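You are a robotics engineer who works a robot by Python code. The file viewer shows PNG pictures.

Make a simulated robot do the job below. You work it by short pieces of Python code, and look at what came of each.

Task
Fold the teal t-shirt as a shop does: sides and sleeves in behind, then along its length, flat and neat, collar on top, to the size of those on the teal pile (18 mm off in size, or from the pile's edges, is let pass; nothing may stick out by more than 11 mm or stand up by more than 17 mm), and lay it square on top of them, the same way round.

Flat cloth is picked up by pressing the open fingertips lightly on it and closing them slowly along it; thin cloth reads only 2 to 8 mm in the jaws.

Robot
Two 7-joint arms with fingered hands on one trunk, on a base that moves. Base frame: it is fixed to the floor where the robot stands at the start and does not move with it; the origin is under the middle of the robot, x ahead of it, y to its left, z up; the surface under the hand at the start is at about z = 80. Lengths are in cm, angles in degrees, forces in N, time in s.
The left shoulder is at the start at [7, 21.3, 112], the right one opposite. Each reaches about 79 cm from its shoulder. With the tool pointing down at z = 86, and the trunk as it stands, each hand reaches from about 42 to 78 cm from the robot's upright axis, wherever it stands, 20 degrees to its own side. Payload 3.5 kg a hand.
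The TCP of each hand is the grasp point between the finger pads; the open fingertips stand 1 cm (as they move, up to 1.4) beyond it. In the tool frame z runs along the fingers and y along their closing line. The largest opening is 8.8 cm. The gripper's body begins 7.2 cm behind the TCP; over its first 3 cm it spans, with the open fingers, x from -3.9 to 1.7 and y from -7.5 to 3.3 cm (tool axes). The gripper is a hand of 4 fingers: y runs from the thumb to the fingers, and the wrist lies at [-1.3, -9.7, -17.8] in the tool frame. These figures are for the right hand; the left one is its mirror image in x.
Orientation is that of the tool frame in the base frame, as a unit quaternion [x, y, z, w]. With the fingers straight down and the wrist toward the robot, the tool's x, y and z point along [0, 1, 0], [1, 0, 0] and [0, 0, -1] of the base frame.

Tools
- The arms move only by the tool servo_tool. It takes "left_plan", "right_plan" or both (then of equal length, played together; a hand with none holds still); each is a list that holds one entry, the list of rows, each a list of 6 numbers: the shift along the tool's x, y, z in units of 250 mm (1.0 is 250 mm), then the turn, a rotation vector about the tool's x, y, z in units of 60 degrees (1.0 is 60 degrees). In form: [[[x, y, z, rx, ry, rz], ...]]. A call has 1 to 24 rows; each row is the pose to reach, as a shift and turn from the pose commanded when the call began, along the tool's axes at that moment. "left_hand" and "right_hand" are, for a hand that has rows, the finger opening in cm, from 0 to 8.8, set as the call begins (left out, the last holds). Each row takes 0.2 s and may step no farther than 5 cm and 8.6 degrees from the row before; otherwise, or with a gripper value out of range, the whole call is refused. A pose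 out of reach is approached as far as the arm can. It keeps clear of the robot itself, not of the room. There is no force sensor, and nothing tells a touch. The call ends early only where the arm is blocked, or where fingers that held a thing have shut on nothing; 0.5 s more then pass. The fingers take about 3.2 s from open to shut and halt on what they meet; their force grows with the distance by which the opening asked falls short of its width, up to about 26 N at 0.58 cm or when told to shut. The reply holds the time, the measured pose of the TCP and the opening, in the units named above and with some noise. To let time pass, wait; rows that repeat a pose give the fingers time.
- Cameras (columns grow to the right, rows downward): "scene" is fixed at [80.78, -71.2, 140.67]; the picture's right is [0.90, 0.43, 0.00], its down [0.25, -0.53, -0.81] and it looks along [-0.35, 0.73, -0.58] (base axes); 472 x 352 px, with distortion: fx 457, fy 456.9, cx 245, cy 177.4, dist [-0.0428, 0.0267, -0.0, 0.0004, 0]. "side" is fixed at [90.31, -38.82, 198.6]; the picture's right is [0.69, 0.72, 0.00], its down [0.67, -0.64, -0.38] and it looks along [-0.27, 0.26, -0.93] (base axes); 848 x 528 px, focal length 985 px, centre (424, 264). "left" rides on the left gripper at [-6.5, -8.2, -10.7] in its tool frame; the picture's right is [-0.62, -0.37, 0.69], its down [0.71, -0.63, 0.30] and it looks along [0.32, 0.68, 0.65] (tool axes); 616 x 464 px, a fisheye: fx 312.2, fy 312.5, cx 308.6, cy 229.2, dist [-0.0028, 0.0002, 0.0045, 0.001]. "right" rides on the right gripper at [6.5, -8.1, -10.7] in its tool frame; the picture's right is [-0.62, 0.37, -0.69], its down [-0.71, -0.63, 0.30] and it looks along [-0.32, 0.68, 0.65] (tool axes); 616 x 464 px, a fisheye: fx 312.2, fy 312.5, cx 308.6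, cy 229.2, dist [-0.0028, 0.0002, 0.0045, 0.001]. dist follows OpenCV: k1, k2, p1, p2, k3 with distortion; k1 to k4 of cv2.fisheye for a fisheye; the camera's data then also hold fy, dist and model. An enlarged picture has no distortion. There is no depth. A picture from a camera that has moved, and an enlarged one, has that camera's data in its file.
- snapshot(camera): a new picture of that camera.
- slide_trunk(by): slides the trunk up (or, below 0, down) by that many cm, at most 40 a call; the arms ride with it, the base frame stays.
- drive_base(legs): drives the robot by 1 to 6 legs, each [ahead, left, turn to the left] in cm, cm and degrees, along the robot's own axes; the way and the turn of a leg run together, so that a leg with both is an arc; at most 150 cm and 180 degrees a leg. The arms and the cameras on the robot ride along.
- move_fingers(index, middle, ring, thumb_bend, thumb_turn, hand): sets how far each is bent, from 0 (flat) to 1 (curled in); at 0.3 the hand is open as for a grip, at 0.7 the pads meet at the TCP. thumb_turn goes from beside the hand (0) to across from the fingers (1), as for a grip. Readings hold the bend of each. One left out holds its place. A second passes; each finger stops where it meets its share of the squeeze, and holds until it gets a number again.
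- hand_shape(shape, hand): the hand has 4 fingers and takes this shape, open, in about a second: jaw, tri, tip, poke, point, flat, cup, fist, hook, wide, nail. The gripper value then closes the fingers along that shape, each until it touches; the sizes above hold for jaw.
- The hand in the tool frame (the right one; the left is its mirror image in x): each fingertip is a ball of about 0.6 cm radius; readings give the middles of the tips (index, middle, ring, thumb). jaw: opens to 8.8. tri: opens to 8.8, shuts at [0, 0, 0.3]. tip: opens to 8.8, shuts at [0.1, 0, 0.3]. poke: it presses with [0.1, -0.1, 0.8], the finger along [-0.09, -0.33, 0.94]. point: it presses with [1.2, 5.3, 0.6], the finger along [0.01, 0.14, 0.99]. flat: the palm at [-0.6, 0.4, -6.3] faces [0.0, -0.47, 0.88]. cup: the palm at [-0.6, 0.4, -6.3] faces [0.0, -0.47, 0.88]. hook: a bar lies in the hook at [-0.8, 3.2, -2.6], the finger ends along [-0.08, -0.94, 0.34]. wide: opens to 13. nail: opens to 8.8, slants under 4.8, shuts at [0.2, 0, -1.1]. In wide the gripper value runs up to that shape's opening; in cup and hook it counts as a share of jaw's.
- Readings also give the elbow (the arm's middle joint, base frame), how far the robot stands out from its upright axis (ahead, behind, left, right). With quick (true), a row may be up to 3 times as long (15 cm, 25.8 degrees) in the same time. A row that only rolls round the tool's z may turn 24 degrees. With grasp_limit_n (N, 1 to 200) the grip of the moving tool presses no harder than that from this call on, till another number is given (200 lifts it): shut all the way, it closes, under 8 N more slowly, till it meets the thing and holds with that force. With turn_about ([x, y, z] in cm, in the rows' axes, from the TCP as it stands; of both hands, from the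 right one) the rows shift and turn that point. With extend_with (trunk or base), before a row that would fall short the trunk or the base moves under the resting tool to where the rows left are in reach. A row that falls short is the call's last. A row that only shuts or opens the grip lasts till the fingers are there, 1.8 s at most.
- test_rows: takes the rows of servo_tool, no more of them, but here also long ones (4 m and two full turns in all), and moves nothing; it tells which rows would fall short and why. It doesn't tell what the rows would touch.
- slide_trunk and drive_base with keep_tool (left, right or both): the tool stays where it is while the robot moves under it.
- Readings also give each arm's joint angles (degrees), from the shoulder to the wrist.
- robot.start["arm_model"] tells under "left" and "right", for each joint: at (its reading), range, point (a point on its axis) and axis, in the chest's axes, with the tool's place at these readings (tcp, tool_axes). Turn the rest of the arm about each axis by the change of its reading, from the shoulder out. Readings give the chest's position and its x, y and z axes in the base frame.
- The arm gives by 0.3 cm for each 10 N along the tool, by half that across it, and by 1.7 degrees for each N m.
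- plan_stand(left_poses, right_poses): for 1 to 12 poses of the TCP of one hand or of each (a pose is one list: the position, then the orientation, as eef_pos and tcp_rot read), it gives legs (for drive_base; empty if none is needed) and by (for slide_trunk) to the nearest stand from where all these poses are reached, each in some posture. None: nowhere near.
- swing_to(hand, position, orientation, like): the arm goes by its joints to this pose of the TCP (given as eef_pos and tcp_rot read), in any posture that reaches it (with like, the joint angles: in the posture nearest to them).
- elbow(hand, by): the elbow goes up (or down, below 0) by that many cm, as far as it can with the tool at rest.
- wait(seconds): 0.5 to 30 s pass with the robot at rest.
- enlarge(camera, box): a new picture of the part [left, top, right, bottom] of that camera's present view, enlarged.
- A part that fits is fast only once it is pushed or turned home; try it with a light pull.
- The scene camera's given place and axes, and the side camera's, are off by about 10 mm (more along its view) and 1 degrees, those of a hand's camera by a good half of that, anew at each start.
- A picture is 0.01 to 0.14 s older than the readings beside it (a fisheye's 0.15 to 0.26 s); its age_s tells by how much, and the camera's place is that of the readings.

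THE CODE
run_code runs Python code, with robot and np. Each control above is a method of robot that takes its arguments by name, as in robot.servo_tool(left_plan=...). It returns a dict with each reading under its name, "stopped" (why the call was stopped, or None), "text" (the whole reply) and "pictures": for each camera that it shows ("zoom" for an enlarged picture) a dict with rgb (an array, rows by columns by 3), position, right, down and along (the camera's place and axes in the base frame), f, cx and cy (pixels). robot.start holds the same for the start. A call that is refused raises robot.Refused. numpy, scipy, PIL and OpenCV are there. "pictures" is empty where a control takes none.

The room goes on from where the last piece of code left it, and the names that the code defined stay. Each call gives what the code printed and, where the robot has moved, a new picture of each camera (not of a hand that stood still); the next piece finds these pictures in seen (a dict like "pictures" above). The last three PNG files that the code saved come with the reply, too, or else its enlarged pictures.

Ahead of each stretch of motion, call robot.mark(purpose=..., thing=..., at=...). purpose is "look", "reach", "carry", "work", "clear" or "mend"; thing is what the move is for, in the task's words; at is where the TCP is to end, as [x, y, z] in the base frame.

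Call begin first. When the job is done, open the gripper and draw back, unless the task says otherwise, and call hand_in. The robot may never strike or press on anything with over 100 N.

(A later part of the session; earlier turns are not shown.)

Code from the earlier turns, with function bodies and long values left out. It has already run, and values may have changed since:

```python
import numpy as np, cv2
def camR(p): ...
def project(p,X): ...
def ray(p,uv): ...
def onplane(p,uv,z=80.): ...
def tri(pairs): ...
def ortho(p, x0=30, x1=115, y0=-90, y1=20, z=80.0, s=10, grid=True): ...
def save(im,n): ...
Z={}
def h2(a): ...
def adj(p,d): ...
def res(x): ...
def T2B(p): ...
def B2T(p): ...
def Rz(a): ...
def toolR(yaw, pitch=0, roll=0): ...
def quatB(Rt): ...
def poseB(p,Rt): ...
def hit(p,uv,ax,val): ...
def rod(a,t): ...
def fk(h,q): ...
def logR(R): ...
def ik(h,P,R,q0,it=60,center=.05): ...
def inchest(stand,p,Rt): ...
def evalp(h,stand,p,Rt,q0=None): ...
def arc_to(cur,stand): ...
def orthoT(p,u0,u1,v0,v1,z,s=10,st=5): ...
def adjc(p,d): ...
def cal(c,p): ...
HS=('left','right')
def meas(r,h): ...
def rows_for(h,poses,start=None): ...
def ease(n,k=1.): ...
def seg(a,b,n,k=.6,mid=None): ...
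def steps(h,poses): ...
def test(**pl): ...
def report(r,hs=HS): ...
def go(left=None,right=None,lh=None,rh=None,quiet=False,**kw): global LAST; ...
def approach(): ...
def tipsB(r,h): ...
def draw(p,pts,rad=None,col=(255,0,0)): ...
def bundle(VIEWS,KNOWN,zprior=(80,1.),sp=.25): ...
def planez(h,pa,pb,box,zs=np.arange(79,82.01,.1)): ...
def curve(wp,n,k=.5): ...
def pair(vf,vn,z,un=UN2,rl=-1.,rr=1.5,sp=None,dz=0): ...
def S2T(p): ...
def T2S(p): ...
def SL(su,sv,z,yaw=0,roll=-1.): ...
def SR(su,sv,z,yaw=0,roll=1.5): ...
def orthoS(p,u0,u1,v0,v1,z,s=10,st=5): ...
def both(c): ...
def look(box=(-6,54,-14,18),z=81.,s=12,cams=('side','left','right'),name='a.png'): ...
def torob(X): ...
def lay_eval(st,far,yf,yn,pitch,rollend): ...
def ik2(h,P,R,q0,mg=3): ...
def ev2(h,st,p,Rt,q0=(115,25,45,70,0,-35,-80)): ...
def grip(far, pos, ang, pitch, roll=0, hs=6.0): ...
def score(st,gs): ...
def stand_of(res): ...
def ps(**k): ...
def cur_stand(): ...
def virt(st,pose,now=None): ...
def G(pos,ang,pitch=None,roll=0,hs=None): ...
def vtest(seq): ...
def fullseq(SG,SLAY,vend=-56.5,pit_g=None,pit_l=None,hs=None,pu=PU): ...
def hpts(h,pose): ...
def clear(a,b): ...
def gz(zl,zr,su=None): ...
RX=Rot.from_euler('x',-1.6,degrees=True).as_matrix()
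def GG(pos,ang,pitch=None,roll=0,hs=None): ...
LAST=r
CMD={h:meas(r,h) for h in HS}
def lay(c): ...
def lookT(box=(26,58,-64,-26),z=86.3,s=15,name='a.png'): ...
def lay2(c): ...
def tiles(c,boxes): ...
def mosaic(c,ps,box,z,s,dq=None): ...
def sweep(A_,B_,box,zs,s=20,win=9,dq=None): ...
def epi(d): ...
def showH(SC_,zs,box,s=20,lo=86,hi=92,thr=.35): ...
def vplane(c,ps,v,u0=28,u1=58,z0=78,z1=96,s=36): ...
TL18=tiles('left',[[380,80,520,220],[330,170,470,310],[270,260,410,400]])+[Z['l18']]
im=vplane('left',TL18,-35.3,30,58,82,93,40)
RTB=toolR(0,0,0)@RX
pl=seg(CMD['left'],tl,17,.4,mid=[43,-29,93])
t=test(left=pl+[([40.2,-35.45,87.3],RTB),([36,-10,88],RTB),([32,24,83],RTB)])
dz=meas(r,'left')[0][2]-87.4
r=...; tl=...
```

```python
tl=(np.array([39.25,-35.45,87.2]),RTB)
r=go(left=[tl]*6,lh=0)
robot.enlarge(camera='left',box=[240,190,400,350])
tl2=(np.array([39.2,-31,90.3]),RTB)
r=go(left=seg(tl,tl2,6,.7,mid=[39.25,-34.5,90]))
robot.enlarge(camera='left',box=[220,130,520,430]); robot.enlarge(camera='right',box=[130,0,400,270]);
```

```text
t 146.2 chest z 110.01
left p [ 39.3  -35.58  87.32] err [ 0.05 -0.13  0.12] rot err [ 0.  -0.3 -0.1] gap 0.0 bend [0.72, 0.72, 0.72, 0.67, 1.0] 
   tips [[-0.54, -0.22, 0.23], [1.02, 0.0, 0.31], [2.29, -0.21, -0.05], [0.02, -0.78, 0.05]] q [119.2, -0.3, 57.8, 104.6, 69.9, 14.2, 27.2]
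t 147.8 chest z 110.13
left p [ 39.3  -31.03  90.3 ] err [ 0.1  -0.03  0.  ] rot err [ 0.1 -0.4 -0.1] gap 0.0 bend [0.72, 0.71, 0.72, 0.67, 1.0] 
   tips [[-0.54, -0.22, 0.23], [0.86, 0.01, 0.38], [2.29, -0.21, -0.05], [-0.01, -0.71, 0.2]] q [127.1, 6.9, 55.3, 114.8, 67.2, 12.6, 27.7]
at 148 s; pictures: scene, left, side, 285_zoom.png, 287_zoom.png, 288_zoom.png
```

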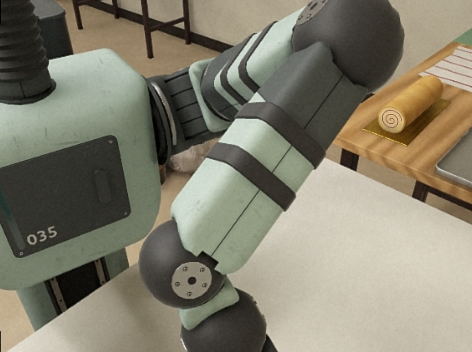

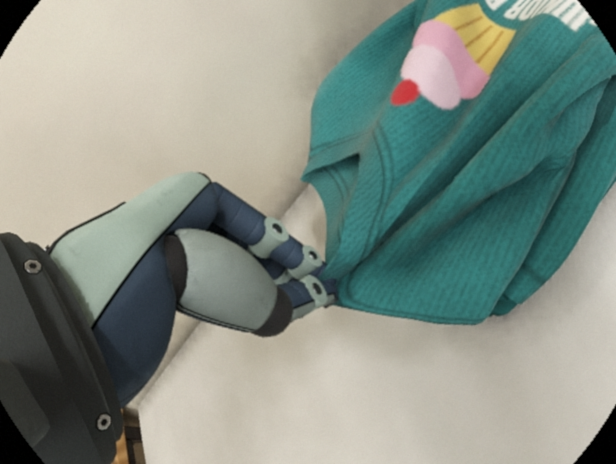

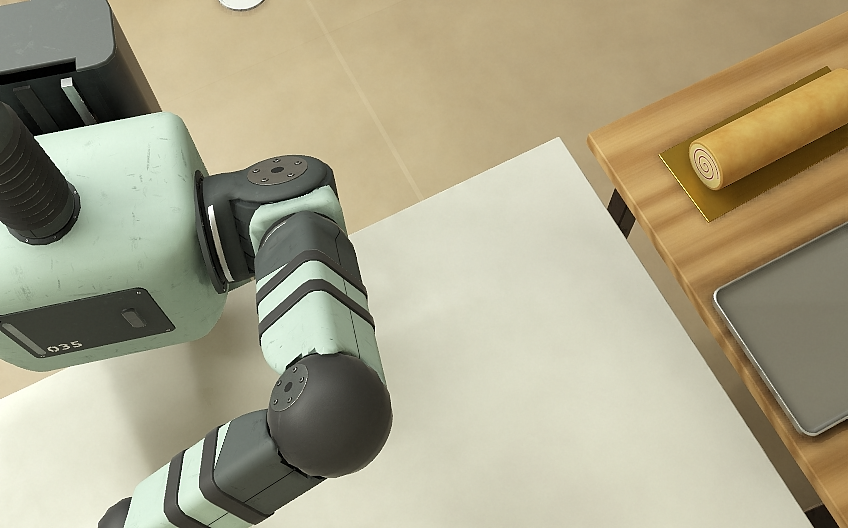

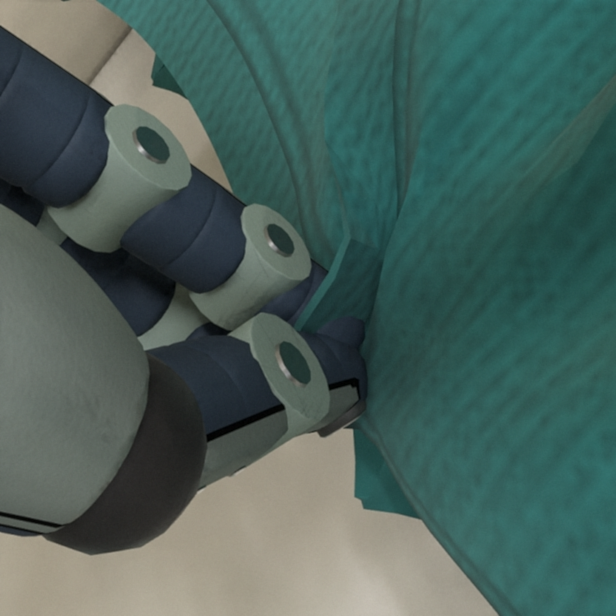

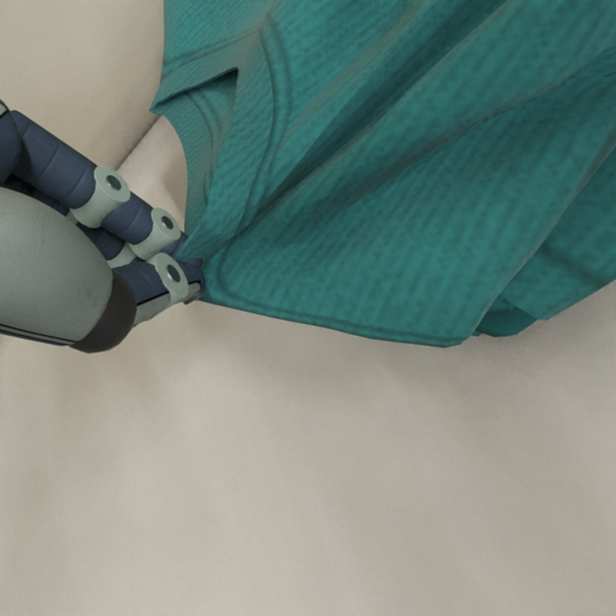

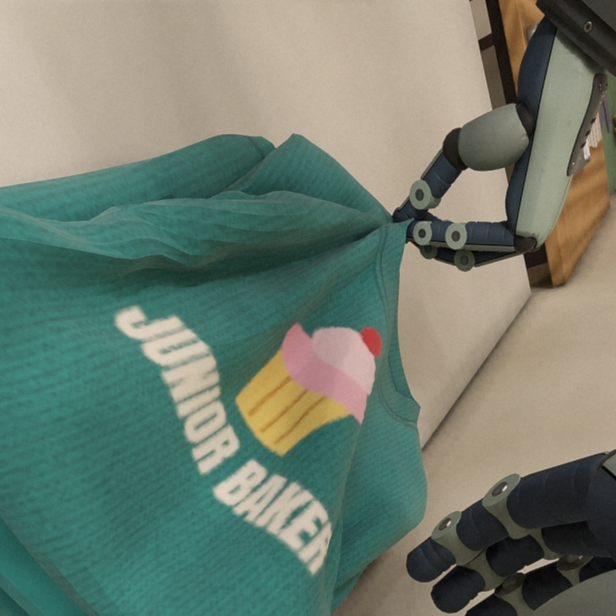

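```python
P20={c:robot.snapshot(camera=c)['pictures'][c] for c in HS}
zl=robot.enlarge(camera='left',box=[270,90,400,220])['pictures']['zoom']; zr=robot.enlarge(camera='right',box=[260,110,350,240])['pictures']['zoom']
save(np.hstack([zl['rgb'],zr['rgb']]),'a.png')
for lv,lz,lp,lr in[(-31,90.3,35,0),(-31,88.6,35,0),(-31,88.6,45,0),(-33,88.6,35,0),(-31,88.6,35,-20)]:
    for ry,rr in[(0,0),(20,0),(0,12),(20,12)]:
        print(lv,lz,lp,lr,ry,rr,round(clear((np.array([39,lv,lz]),toolR(0,lp,lr)),(np.array([50.3,-35.3,87.3]),toolR(ry,0,rr))),1),end=' | ')
    print()
```

```text
-31 90.3 35 0 0 0 -0.5 | -31 90.3 35 0 20 0 -0.7 | -31 90.3 35 0 0 12 0.7 | -31 90.3 35 0 20 12 0.4 | 
-31 88.6 35 0 0 0 1.1 | -31 88.6 35 0 20 0 0.4 | -31 88.6 35 0 0 12 2.4 | -31 88.6 35 0 20 12 1.5 | 
-31 88.6 45 0 0 0 1.3 | -31 88.6 45 0 20 0 0.9 | -31 88.6 45 0 0 12 2.5 | -31 88.6 45 0 20 12 2.0 | 
-33 88.6 35 0 0 0 1.6 | -33 88.6 35 0 20 0 0.6 | -33 88.6 35 0 0 12 2.3 | -33 88.6 35 0 20 12 0.8 | 
-31 88.6 35 -20 0 0 1.4 | -31 88.6 35 -20 20 0 1.2 | -31 88.6 35 -20 0 12 2.5 | -31 88.6 35 -20 20 12 3.0 |
at 148 s; pictures: a.png
```

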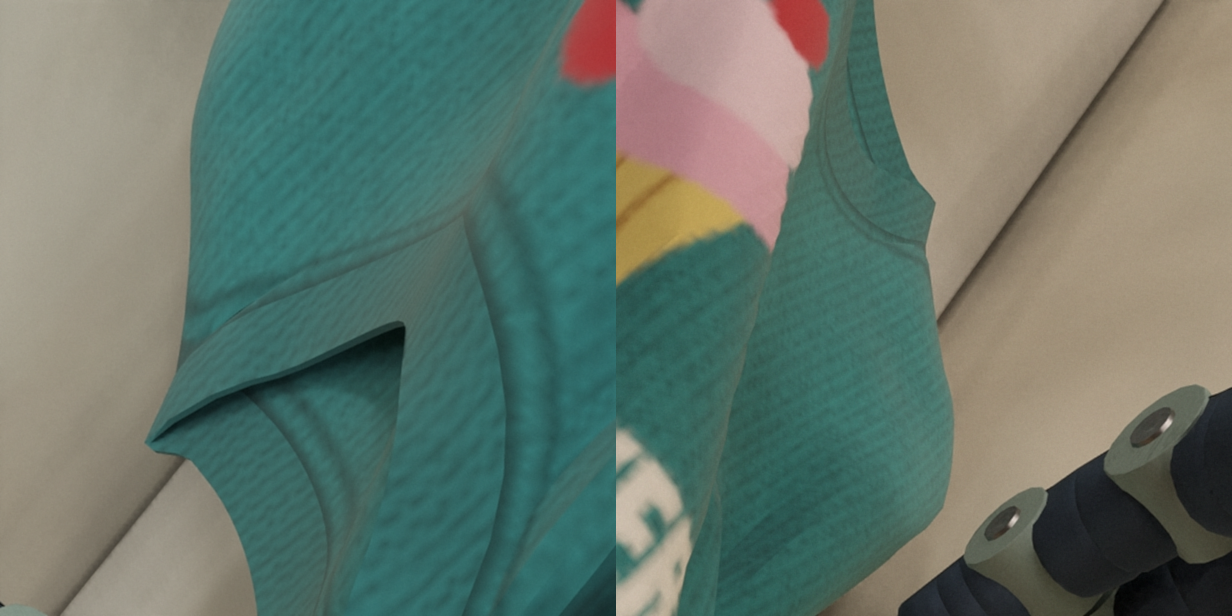

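```python
for n,a_,b_ in(('tip',(146,441),(319,203)),('base',(181,350),(310,250)),('seam',(188,310),(270,230))):
    X,e=tri([(cal('left',zl),a_),(cal('right',zr),b_)]); print(n,B2T(X).round(2),np.round(e,1))
for lp in(0,15,25):
    for rp in(10,15,20):
        print(lp,rp,round(clear((np.array([39,-31,89.5]),toolR(0,lp,0)),(np.array([50.3,-34,87.7]),toolR(90,rp,0))),1),end=' | ')
    print()
for rp in(10,15,20): test(right=[(np.array([50.3,-36,93]),toolR(90,rp,0)),(np.array([50.3,-34,87.7]),toolR(90,rp,0)),(np.array([46,-20,88]),toolR(90,rp,0))])
```

```text
tip [ 49.29 -32.28  87.79] [7.1 4.8]
base [ 49.9  -33.84  87.95] [5.3 3.7]
seam [ 49.02 -34.75  88.22] [31.1 20.7]
0 10 3.0 | 0 15 2.4 | 0 20 1.8 | 
15 10 3.9 | 15 15 3.3 | 15 20 2.7 | 
25 10 4.7 | 25 15 4.1 | 25 20 3.5 | 
every row is in reach
right fingertips at the last pose, as now bent (base frame): [[89.4, -43.6, 87.6], [90.7, -44.0, 87.8], [92.0, -44.3, 88.4], [88.3, -49.0, 87.8]]
every row is in reach
right fingertips at the last pose, as now bent (base frame): [[89.5, -43.6, 87.5], [90.8, -44.0, 87.9], [92.0, -44.3, 88.6], [88.3, -49.0, 87.8]]
every row is in reach
right fingertips at the last pose, as now bent (base frame): [[89.5, -43.6, 87.5], [90.8, -44.0, 88.0], [91.9, -44.3, 88.8], [88.3, -49.0, 87.8]]
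at 148 s; pictures: scene, side
```

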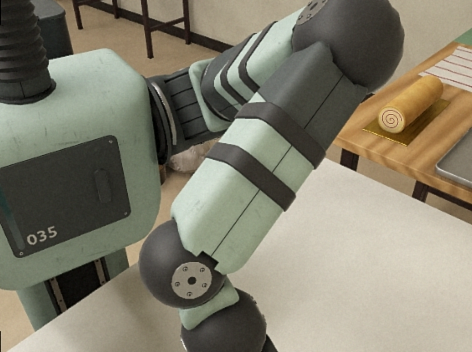

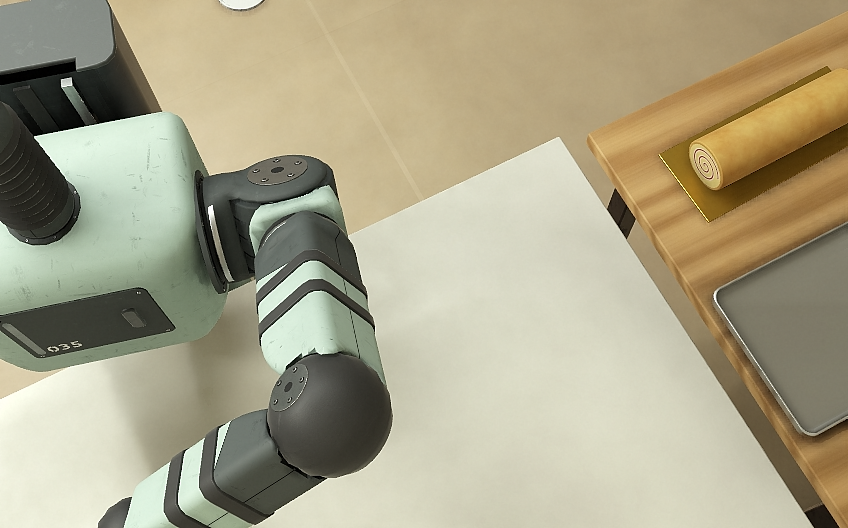

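```python
RF=toolR(90,12,-10); print('finger lower',(RF@[0,2.3,0])[2])
tr=(np.array([49.7,-33.0,87.35]),RF); tl=(np.array([39.0,-31,89.8]),toolR(0,18,0))
robot.mark(purpose='mend',thing='teal t-shirt',at=[float(x) for x in T2B(tr[0])])
c=curve([CMD['right'][0],[49,-42,97],[49.7,-34,92.5],tr[0]],16,.7); sl=seg(CMD['right'],tr,16,.7)
pr=[(p,s[1]) for p,s in zip(c,sl)]; pl=seg(CMD['left'],tl,8)+[tl]*8
print([round(clear(a_,b_),1) for a_,b_ in zip(pl,pr)]); t=test(left=pl,right=pr)
if 'short' not in t['text'] and min(clear(a_,b_) for a_,b_ in zip(pl,pr))>1.5:
    r=go(pl,pr,rh=3.4)
    robot.enlarge(camera='right',box=[220,190,380,350]); robot.enlarge(camera='left',box=[270,130,420,280])
```

```text
finger lower -0.39939080863393955
[16.3, 16.0, 15.7, 14.2, 12.7, 10.8, 9.1, 7.5, 5.9, 4.8, 4.4, 4.2, 3.9, 3.4, 3.3, 3.1]
every row is in reach
left fingertips at the last pose, as now bent (base frame): [[79.0, -55.3, 89.6], [79.6, -54.1, 89.4], [79.7, -52.6, 89.7], [78.7, -54.7, 89.4]]
right fingertips at the last pose, as now bent (base frame): [[89.2, -57.2, 86.4], [90.6, -57.6, 86.7], [91.9, -57.8, 87.3], [88.2, -62.5, 87.6]]
t 152.1 chest z 110.16
left p [ 39.16 -31.03  89.79] err [ 0.16 -0.03 -0.01] rot err [-0.  -0.2 -0.2] gap 0.0 bend [0.72, 0.71, 0.72, 0.68, 1.0] 
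   tips [[-0.54, -0.22, 0.23], [0.86, 0.01, 0.38], [2.29, -0.21, -0.05], [0.04, -0.63, 0.08]] q [130.4, -9.9, 46.5, 121.9, 70.9, 24.9, 52.0]
right p [ 49.84 -32.96  87.32] err [ 0.14  0.04 -0.03] rot err [ 0.1 -0.3 -0. ] gap 3.32 bend [0.54, 0.55, 0.54, 0.55, 1.0] 
   tips [[0.5, 2.3, 0.41], [-0.9, 2.27, 0.31], [-2.32, 2.35, 0.08], [-0.03, -2.32, 0.25]] q [107.6, -11.8, 32.8, 47.2, 1.7, -49.2, -92.9]
at 153 s; pictures: scene, right, left, side, 300_zoom.png, 301_zoom.png
```

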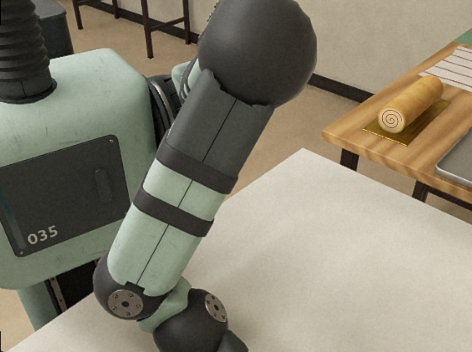

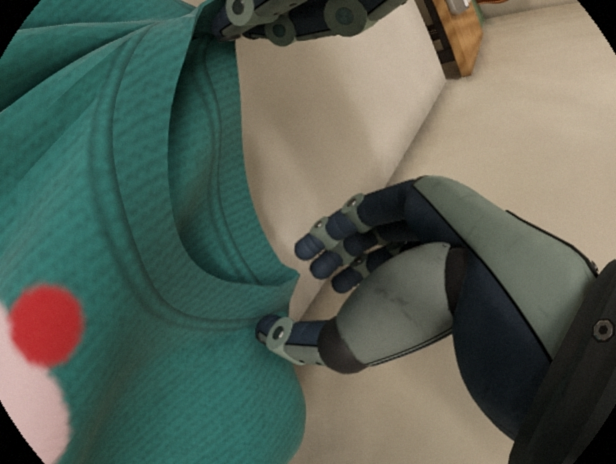

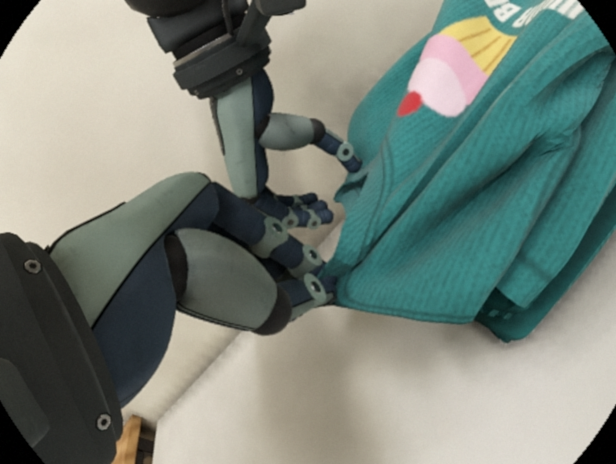

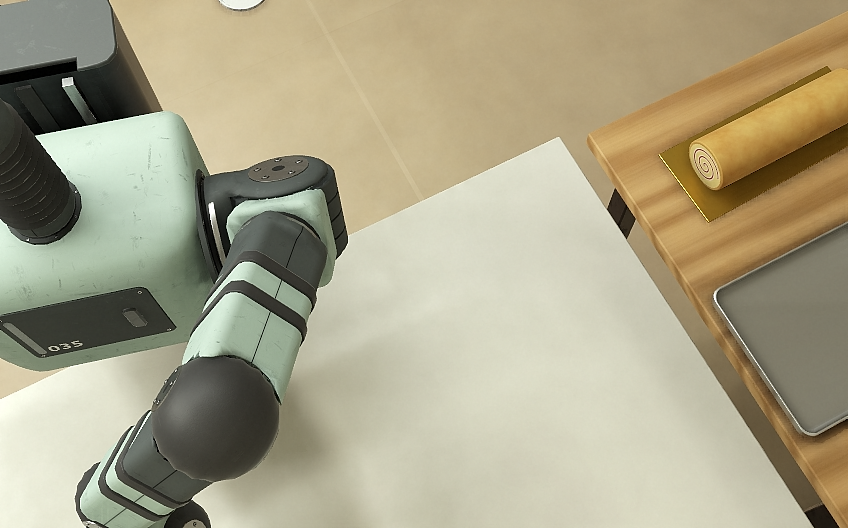

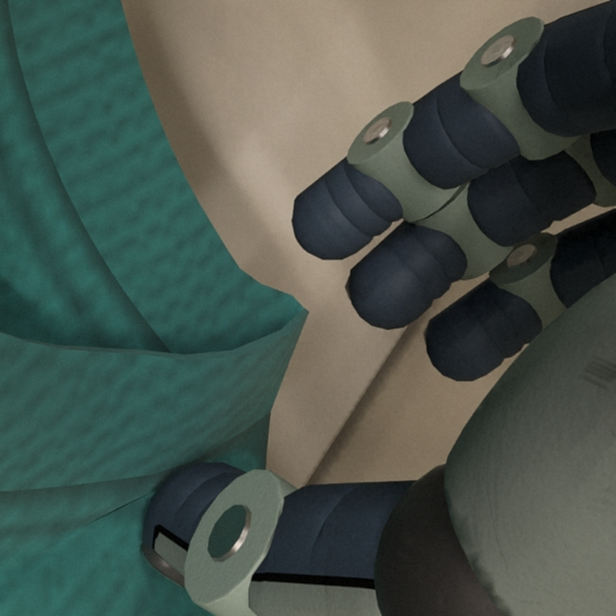

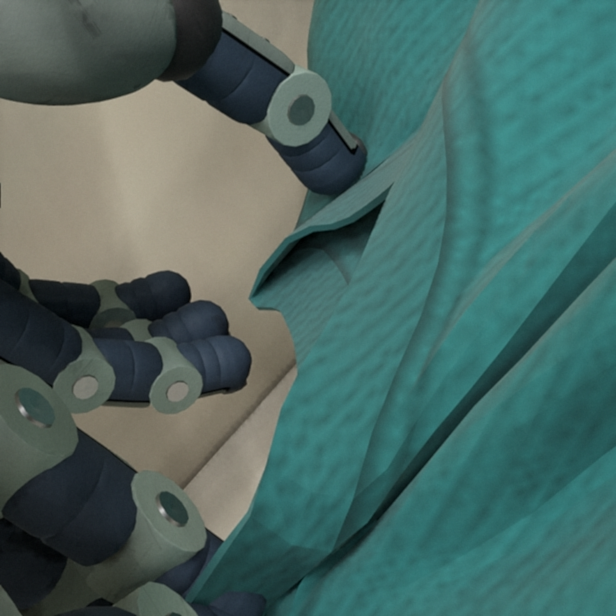

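```python
zr=robot.enlarge(camera='right',box=[220,190,380,350])['pictures']['zoom']; zl=robot.enlarge(camera='left',box=[270,130,420,280])['pictures']['zoom']
for n,a_,b_ in(('tip',(252,298),(306,312)),('index',(222,362),(331,222)),('middle',(200,328),(388,289)),('thumb',(333,163),(190,510))):
    X,e=tri([(cal('left',zl),a_),(cal('right',zr),b_)]); print(n,B2T(X).round(2),np.round(e,1))
print(B2T(tipsB(LAST,'right')).round(2)); save(np.zeros((8,8,3),np.uint8),'a.png')
```

```text
tip [ 49.86 -32.25  86.66] [5.5 8.3]
index [ 49.51 -30.83  86.37] [4.9 7.2]
middle [ 50.9  -30.8   86.63] [4.5 6.6]
thumb [ 49.63 -35.48  87.34] [4.5 7.8]
[[ 49.44 -30.78  86.43]
 [ 50.79 -30.74  86.82]
 [ 52.13 -30.57  87.33]
 [ 49.92 -35.28  87.48]]
at 156 s; pictures: a.png
```

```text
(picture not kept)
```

```python
RF2=toolR(90,12,-24); tr=(np.array([49.8,-33.0,86.7]),RF2)
print(clear(CMD['left'],tr))
r=go(right=seg(CMD['right'],tr,3,.5))
tr2=(np.array([49.8,-32.6,86.9]),RF2)
r=go(right=seg(tr,tr2,6,0.),rh=0)
tr3=(np.array([49.6,-29.0,89.3]),toolR(90,12,-10)); tl3=(np.array([38.9,-28.5,89.5]),toolR(0,18,0))
r=go(seg(CMD['left'],tl3,6,.7),seg(tr2,tr3,6,.7))
robot.enlarge(camera='right',box=[220,190,380,350]); robot.enlarge(camera='left',box=[270,130,420,280]);
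```

```text
2.117684417521501
t 160.6 chest z 110.16
right p [ 49.97 -32.97  86.73] err [0.17 0.03 0.03] rot err [ 0.2  0.1 -0.1] gap 3.34 bend [0.54, 0.55, 0.54, 0.55, 1.0] 
   tips [[0.5, 2.3, 0.41], [-0.9, 2.27, 0.31], [-2.32, 2.35, 0.08], [-0.03, -2.32, 0.25]] q [107.1, -22.7, 23.3, 38.9, 8.0, -54.5, -91.6]
t 163.8 chest z 110.16
right p [ 49.9  -32.79  86.74] err [ 0.1  -0.19 -0.16] rot err [ 0.2  0.1 -0.1] gap 0.0 bend [0.71, 0.73, 0.72, 0.68, 1.0] 
   tips [[0.63, 0.12, 0.29], [-0.95, -0.31, 0.23], [-2.34, -0.18, -0.02], [-0.23, -0.42, 0.02]] q [107.3, -22.8, 23.4, 39.2, 8.0, -54.3, -91.4]
t 166.1 chest z 110.16
left p [ 39.05 -28.49  89.51] err [0.15 0.01 0.01] rot err [-0.  -0.3 -0.2] gap 0.0 bend [0.71, 0.71, 0.72, 0.68, 1.0] 
   tips [[-0.51, -0.06, 0.24], [0.92, 0.03, 0.53], [2.29, -0.21, -0.05], [0.04, -0.63, 0.08]] q [130.9, -7.6, 44.3, 126.6, 70.6, 28.0, 54.1]
right p [ 49.78 -29.25  89.13] err [ 0.18 -0.25 -0.17] rot err [ 0.1 -0.1  0.2] gap 0.0 bend [0.71, 0.73, 0.72, 0.68, 1.0] 
   tips [[0.59, -0.05, 0.31], [-0.95, -0.31, 0.23], [-2.34, -0.18, -0.02], [-0.23, -0.42, 0.02]] q [108.3, -16.4, 33.9, 43.4, 2.6, -51.4, -89.4]
at 166 s; pictures: scene, right, left, side, 308_zoom.png, 309_zoom.png
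```

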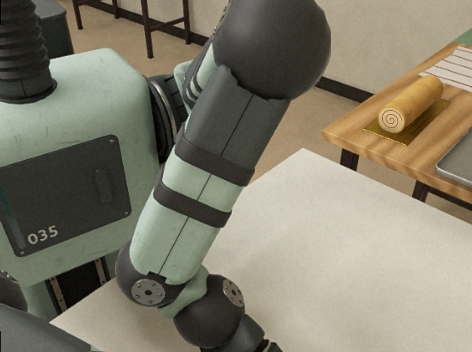

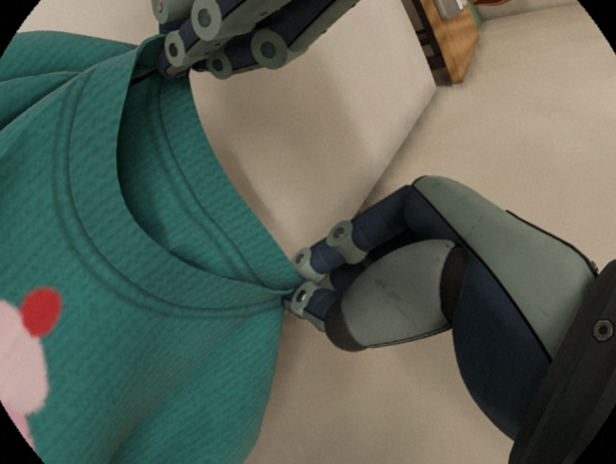

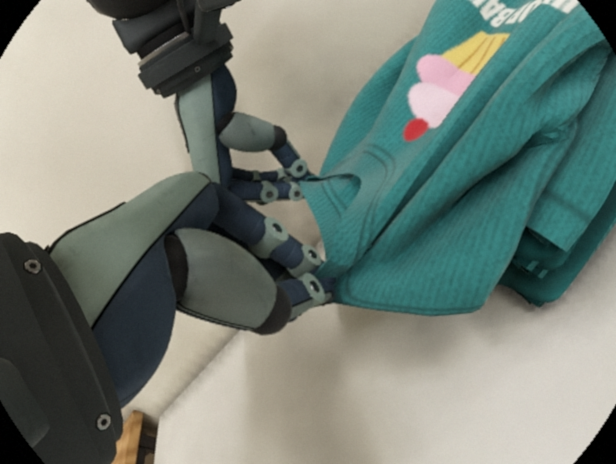

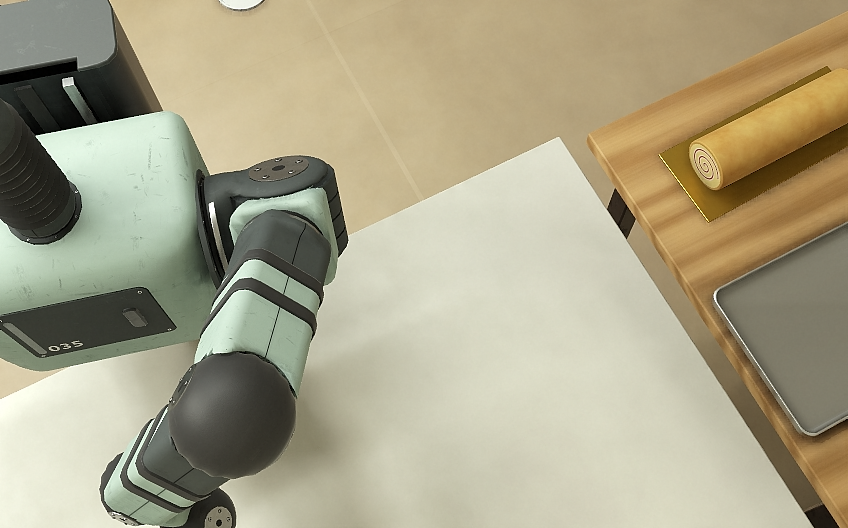

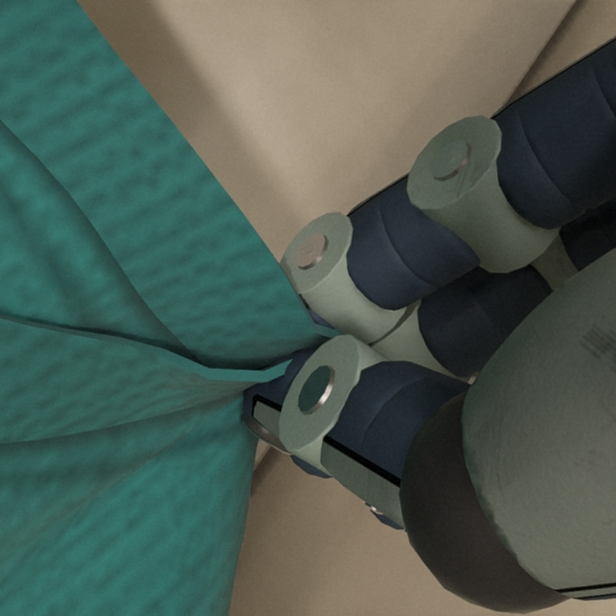

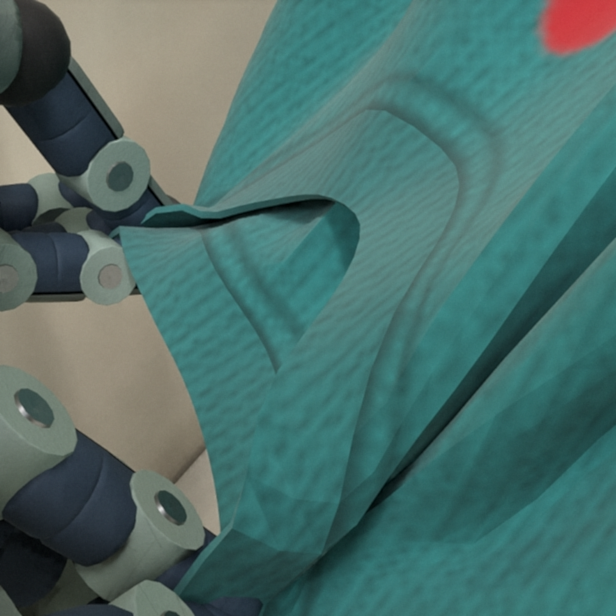

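```python
CMD['right']=(CMD['right'][0]+[0,-.25,-.17],CMD['right'][1])
robot.mark(purpose='mend',thing='teal t-shirt',at=[float(x) for x in T2B([29,23,83])])
tr=(np.array([47.2,-21.5,85.0]),toolR(90,10,3)); tl=(np.array([36.5,-21.0,85.3]),toolR(0,16,0))
pl=seg(CMD['left'],tl,8,.6,mid=[38,-24,88.5]); pr=seg(CMD['right'],tr,8,.6,mid=[48.7,-24.5,88.2]); t=test(left=pl,right=pr)
if 'short' not in t['text']:
    r=go(pl,pr)
    x,y,hd=LAST['robot x, y, heading']; st=cur_stand()
    d=Rz(-st[2])@[-4,12,0]; r=robot.drive_base(legs=[[float(d[0]),float(d[1]),0]]); LAST=r; print(r['stopped'],cur_stand(),r['t']); CMD={h:meas(r,h) for h in HS}; report(r)
```

```text
every row is in reach
left fingertips at the last pose, as now bent (base frame): [[79.5, -45.1, 85.1], [80.2, -43.8, 84.8], [80.2, -42.4, 85.2], [79.2, -44.5, 85.0]]
right fingertips at the last pose, as now bent (base frame): [[89.3, -47.9, 84.6], [90.6, -48.6, 85.0], [91.9, -48.9, 85.4], [89.9, -48.5, 85.0]]
t 168.2 chest z 110.08
left p [ 36.6  -21.    85.28] err [ 0.1  -0.   -0.02] rot err [-0.3  0.  -0.2] gap 0.0 bend [0.71, 0.71, 0.72, 0.68, 1.0] 
   tips [[-0.51, -0.06, 0.24], [0.92, 0.03, 0.53], [2.29, -0.21, -0.05], [0.04, -0.63, 0.08]] q [127.0, -8.7, 32.1, 138.8, 68.7, 41.0, 67.1]
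right p [ 47.3  -21.42  85.05] err [0.1  0.08 0.05] rot err [-0.  -0.1  0.2] gap 0.0 bend [0.71, 0.73, 0.72, 0.68, 1.0] 
   tips [[0.59, -0.05, 0.31], [-0.95, -0.31, 0.23], [-2.34, -0.18, -0.02], [-0.23, -0.42, 0.02]] q [100.6, -16.8, 41.1, 45.6, -1.9, -42.6, -86.8]
None (np.float64(-13.596039777482268), np.float64(-13.470939179178268), -14.849999999999998, np.float64(110.05)) 170.0
left p [32.58 -9.09 85.31] err [0. 0. 0.] rot err [0. 0. 0.] gap 0.0 bend [0.71, 0.71, 0.72, 0.68, 1.0] 
   tips [[-0.51, -0.06, 0.24], [0.92, 0.03, 0.53], [2.29, -0.21, -0.05], [0.04, -0.63, 0.08]] q [127.0, -8.7, 32.1, 138.8, 68.7, 41.0, 67.1]
right p [43.3  -9.49 85.06] err [0. 0. 0.] rot err [0. 0. 0.] gap 0.0 bend [0.71, 0.73, 0.72, 0.68, 1.0] 
   tips [[0.59, -0.05, 0.31], [-0.95, -0.31, 0.23], [-2.34, -0.18, -0.02], [-0.23, -0.42, 0.02]] q [100.7, -16.8, 41.1, 45.7, -1.9, -42.6, -86.8]
at 170 s; pictures: scene, right, left, side
```

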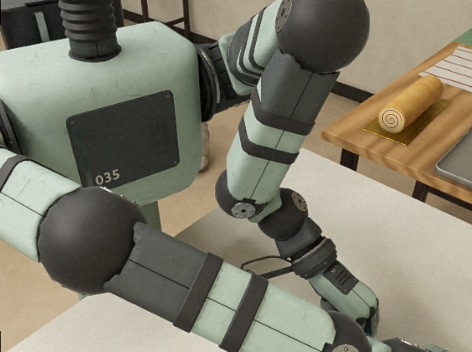

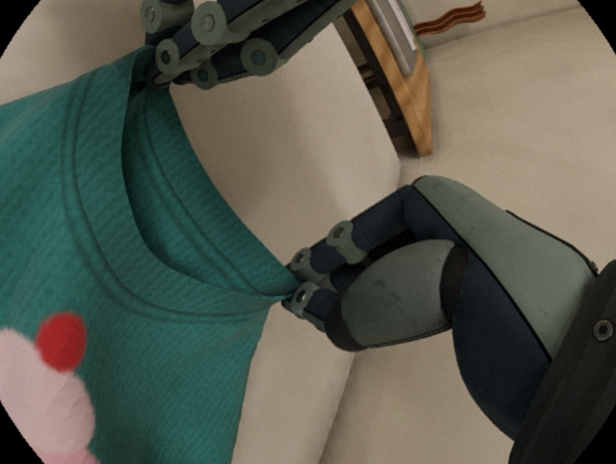

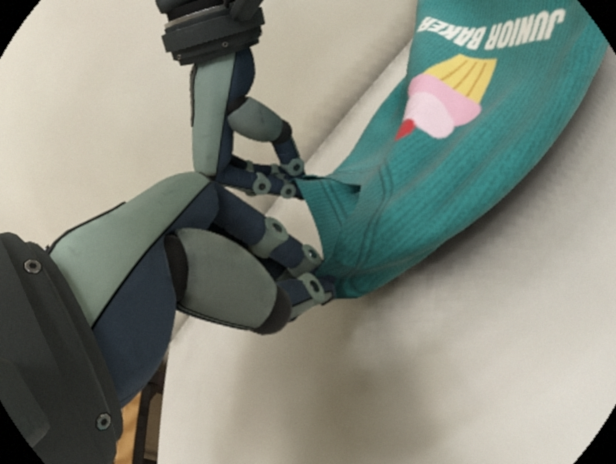

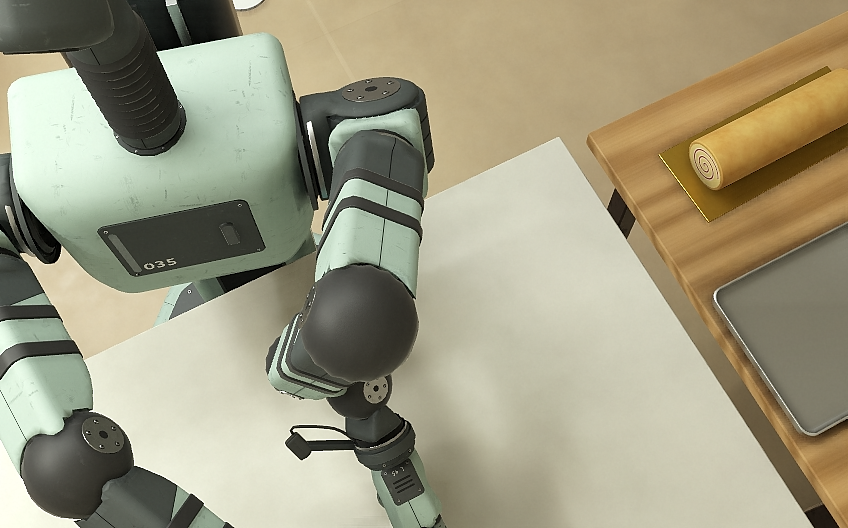

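```python
st=cur_stand(); d=Rz(-st[2])@[-6.6,12.2,0]
r=robot.drive_base(legs=[[float(d[0]),float(d[1]),0]]); LAST=r; print(r['stopped'],cur_stand(),r['t'])
r=robot.drive_base(legs=[[0,0,21]],keep_tool='both'); LAST=r; print(r['stopped'],cur_stand(),r['t']); CMD={h:meas(r,h) for h in HS}; report(r)
robot.enlarge(camera='left',box=[400,0,616,216]);
```

```text
None (np.float64(-20.250155851090064), np.float64(-1.3648399197572396), -15.149999999999999, np.float64(110.05)) 172.3
None (np.float64(-20.25481273411933), np.float64(-1.3140628241288803), 5.75, np.float64(110.11)) 175.8
left p [25.89  2.92 85.24] err [0. 0. 0.] rot err [0. 0. 0.] gap 0.0 bend [0.71, 0.71, 0.72, 0.68, 1.0] 
   tips [[-0.51, -0.06, 0.24], [0.92, 0.03, 0.53], [2.29, -0.21, -0.05], [0.04, -0.63, 0.08]] q [126.4, -15.5, 44.6, 120.3, 56.5, 37.5, 37.3]
right p [36.6   2.46 85.08] err [0. 0. 0.] rot err [0. 0. 0.] gap 0.0 bend [0.71, 0.73, 0.72, 0.69, 1.0] 
   tips [[0.59, -0.05, 0.31], [-0.95, -0.31, 0.23], [-2.34, -0.18, -0.02], [-0.23, -0.42, 0.02]] q [113.7, 13.8, 34.0, 81.6, -3.1, -23.2, -87.4]
at 176 s; pictures: scene, right, left, side, 317_zoom.png
```

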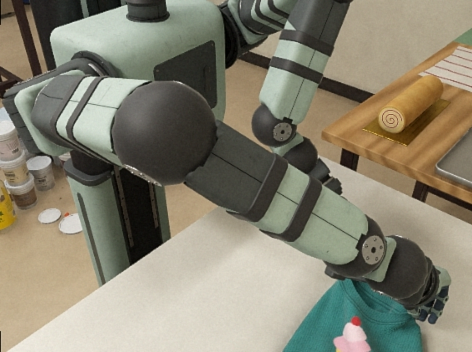

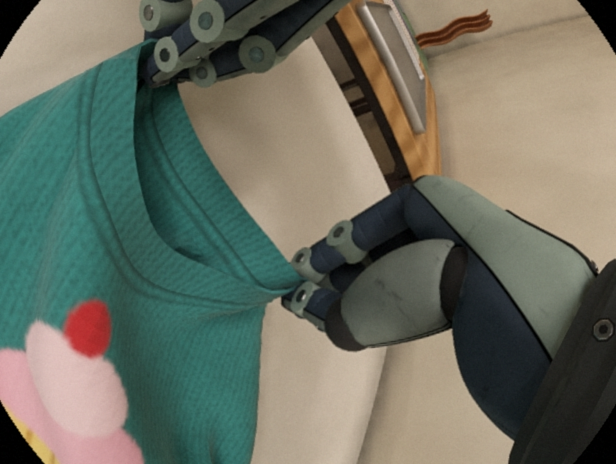

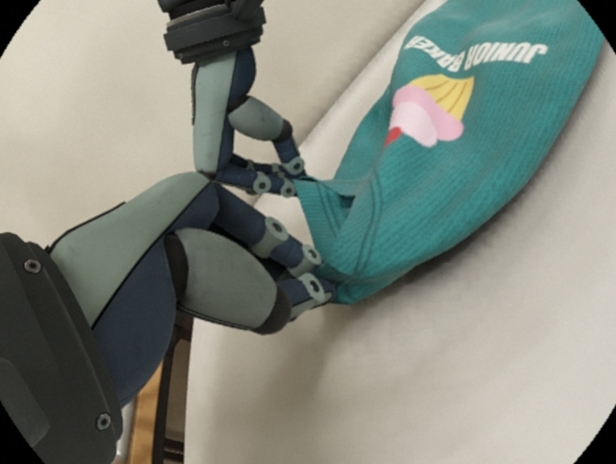

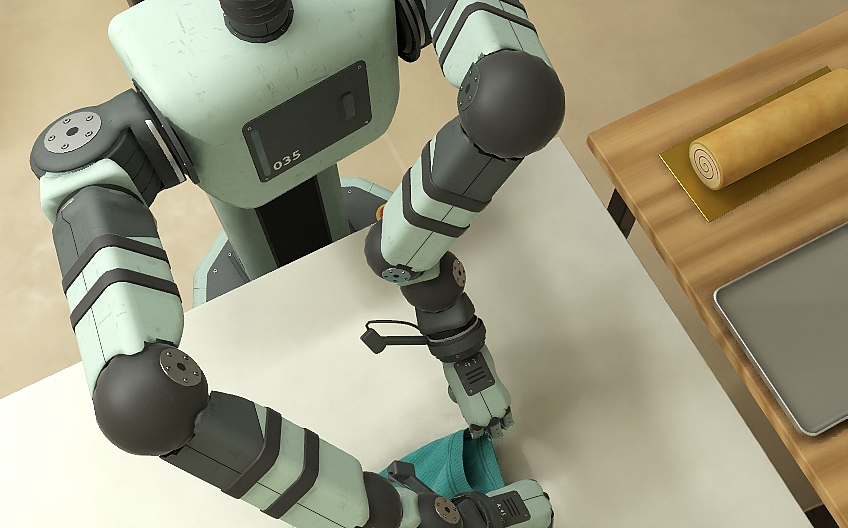

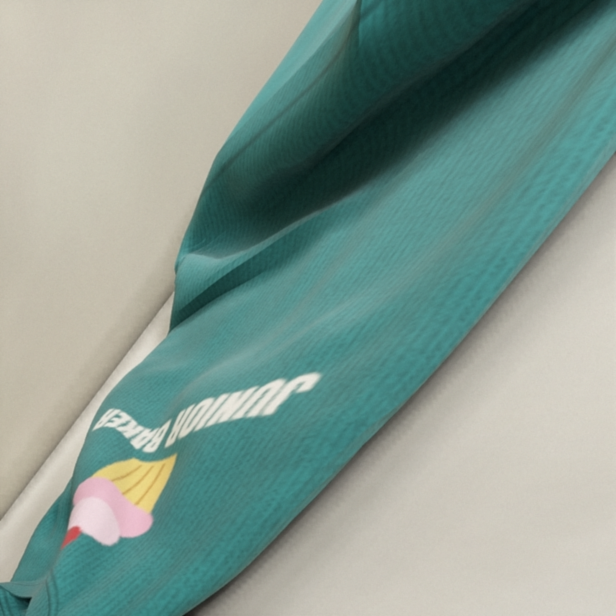

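```python
import inspect
print({h:(B2T(CMD[h][0]).round(1)) for h in CMD})
for c in ['scene','side','left','right']:
    r=robot.snapshot(camera=c)
    seen[c]=r['pictures'][c]
from PIL import Image
Image.fromarray(seen['side']['rgb']).save('a_side.png')
Image.fromarray(seen['left']['rgb']).save('a_left.png')
Image.fromarray(seen['right']['rgb']).save('a_right.png')
```

```text
{'left': array([-28.5,   9.2,  85.2]), 'right': array([-18.1,  11.8,  85.1])}
at 176 s; pictures: a_side.png, a_left.png, a_right.png
```

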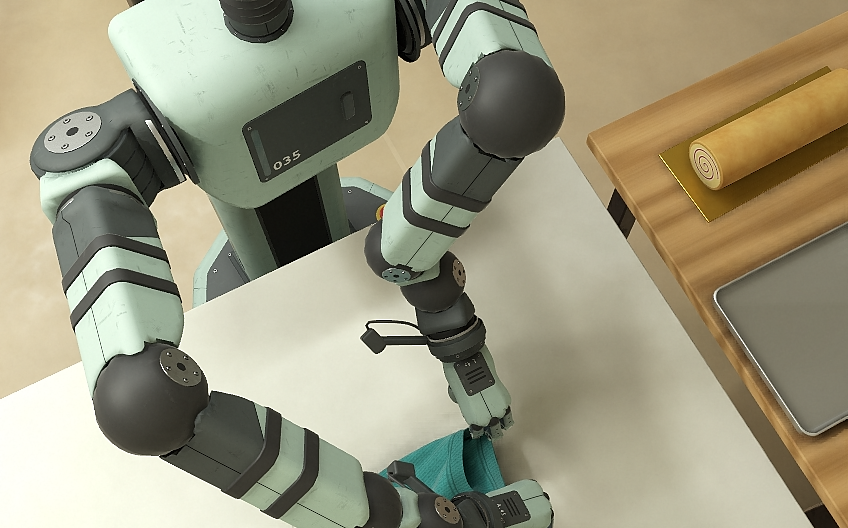

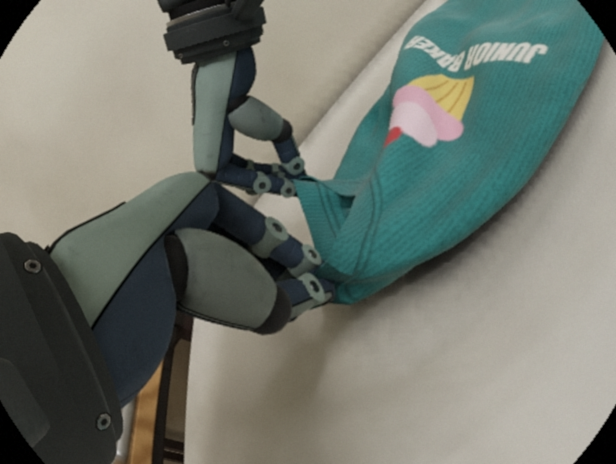

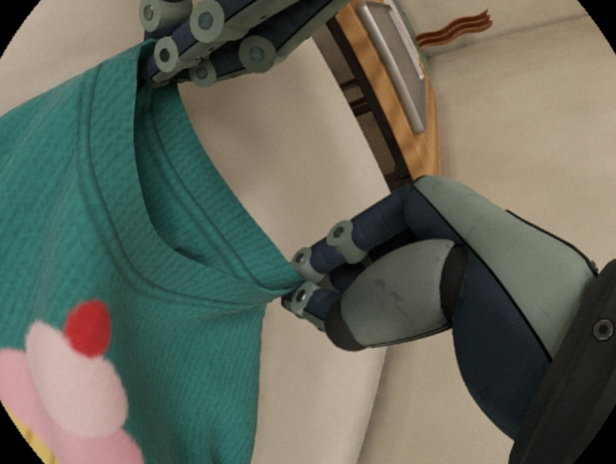

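```python
print({h:(CMD[h][0].round(1)) for h in CMD})
report(LAST)
print(LAST['text'])
```

```text
{'left': array([25.9,  2.9, 85.2]), 'right': array([36.6,  2.5, 85.1])}
left p [25.89  2.92 85.24] err [0. 0. 0.] rot err [0. 0. 0.] gap 0.0 bend [0.71, 0.71, 0.72, 0.68, 1.0] 
   tips [[-0.51, -0.06, 0.24], [0.92, 0.03, 0.53], [2.29, -0.21, -0.05], [0.04, -0.63, 0.08]] q [126.4, -15.5, 44.6, 120.3, 56.5, 37.5, 37.3]
right p [36.6   2.46 85.08] err [0. 0. 0.] rot err [0. 0. 0.] gap 0.0 bend [0.71, 0.73, 0.72, 0.69, 1.0] 
   tips [[0.59, -0.05, 0.31], [-0.95, -0.31, 0.23], [-2.34, -0.18, -0.02], [-0.23, -0.42, 0.02]] q [113.7, 13.8, 34.0, 81.6, -3.1, -23.2, -87.4]
t: 175.8
left_eef_pos: [76.25, -18.58, 85.24]
left_tcp_rot: [0.794, 0.591, 0.083, 0.115]
left_finger_gap: 0.0
left_shape: jaw
left_bend: [0.71, 0.71, 0.72, 0.68, 1.0]
left_fingertips: [[-0.51, -0.06, 0.24], [0.92, 0.03, 0.53], [2.29, -0.21, -0.05], [0.04, -0.63, 0.08]]
left_joint angles: [126.4, -15.5, 44.6, 120.3, 56.5, 37.5, 37.3]
left_elbow: [62.71, -3.68, 125.01]
right_eef_pos: [86.38, -22.07, 85.08]
right_tcp_rot: [0.144, 0.985, 0.014, 0.093]
right_finger_gap: 0.0
right_shape: jaw
right_bend: [0.71, 0.73, 0.72, 0.69, 1.0]
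right_fingertips: [[0.59, -0.05, 0.31], [-0.95, -0.31, 0.23], [-2.34, -0.18, -0.02], [-0.23, -0.42, 0.02]]
right_joint angles: [113.7, 13.8, 34.0, 81.6, -3.1, -23.2, -87.4]
right_elbow: [59.49, -42.01, 119.59]
trunk travel left (down, up): [-66.5, 17.5]
robot x, y, heading: [30.6, -9.76, -10.8]
stands out: [61.0, 26.0, 28.0, 34.0]
chest position: [30.81, -9.49, 110.11]
chest axes: [[0.9832, -0.1823, -0.0036], [0.1823, 0.9832, 0.0007], [0.0034, -0.0013, 1.0]]
at 176 s; pictures: none, as the robot has not moved
```

```python
z=robot.enlarge(camera='left',box=[340,0,616,208])['pictures']['zoom']
save(z['rgb'],'a.png')
save(robot.snapshot(camera='scene')['pictures']['scene']['rgb'],'b.png')
L1=(np.array([24.3,23.5,83.2]),toolR(0,16,0)); R1=(np.array([35,23.3,83.2]),toolR(90,10,8))
pl=seg(CMD['left'],L1,16); pr=seg(CMD['right'],R1,16)
test(left=pl,right=pr)
print([round(clear(a,b),1) for a,b in zip(pl,pr)])
```

```text
every row is in reach
left fingertips at the last pose, as now bent (base frame): [[80.5, 1.2, 83.0], [81.1, 2.5, 82.8], [81.1, 4.0, 83.2], [80.1, 1.9, 83.0]]
right fingertips at the last pose, as now bent (base frame): [[90.4, -1.3, 82.8], [91.7, -2.1, 83.1], [93.0, -2.4, 83.6], [90.9, -2.0, 83.2]]
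[3.8, 3.8, 3.8, 3.8, 3.8, 3.8, 3.8, 3.9, 3.9, 3.9, 3.9, 3.9, 3.9, 3.9, 3.9, 3.9]
at 176 s; pictures: scene, side, a.png, b.png
```

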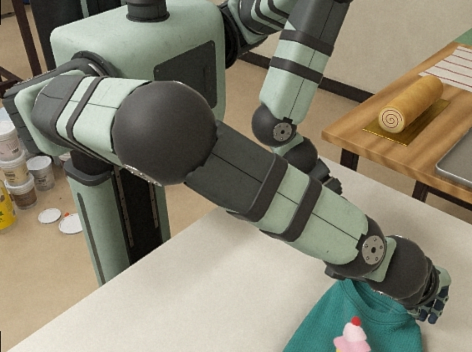

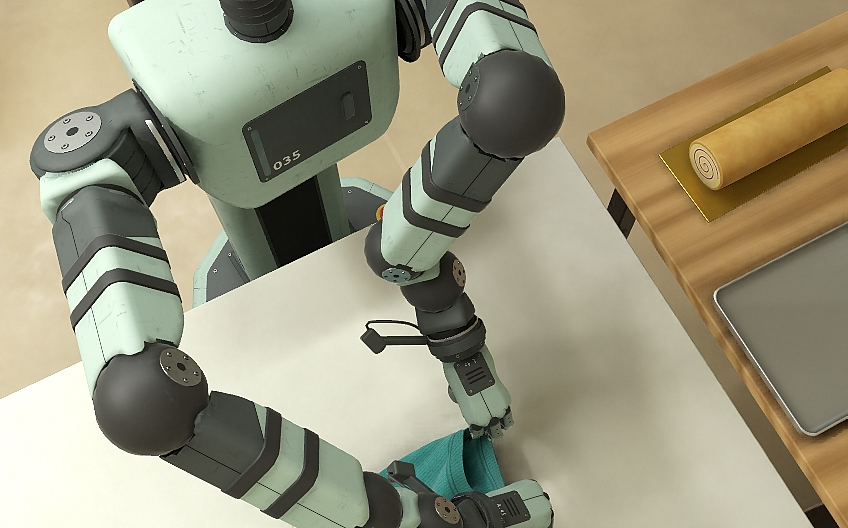

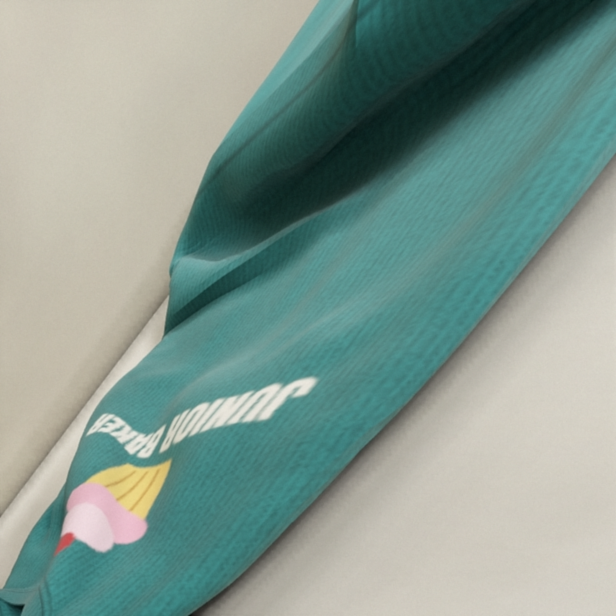

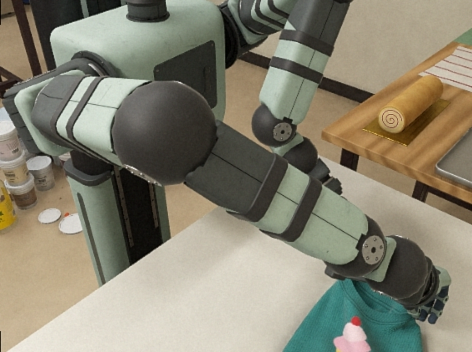

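```python
robot.mark(purpose='mend',thing='teal t-shirt',at=[float(x) for x in T2B(R1[0])])
r=go(left=pl,right=pr)
z=robot.enlarge(camera='left',box=[340,0,616,208])['pictures']['zoom']
save(z['rgb'],'a.png')
```

```text
t 179.6 chest z 110.06
left p [24.35 23.62 83.2 ] err [0.05 0.12 0.  ] rot err [-0.1 -0.1 -0.1] gap 0.0 bend [0.71, 0.71, 0.72, 0.68, 1.0] 
   tips [[-0.51, -0.06, 0.24], [0.92, 0.03, 0.53], [2.29, -0.21, -0.05], [0.04, -0.63, 0.08]] q [128.8, 29.9, 10.5, 132.9, -1.7, 52.8, -36.4]
right p [35.01 23.45 83.19] err [ 0.01  0.15 -0.01] rot err [-0.2  0.2 -0.2] gap 0.0 bend [0.71, 0.73, 0.72, 0.68, 1.0] 
   tips [[0.59, -0.05, 0.31], [-0.95, -0.31, 0.23], [-2.34, -0.18, -0.02], [-0.23, -0.42, 0.02]] q [98.0, -15.3, 41.9, 47.8, 0.7, -25.2, -74.9]
at 180 s; pictures: scene, right, left, side, a.png
```

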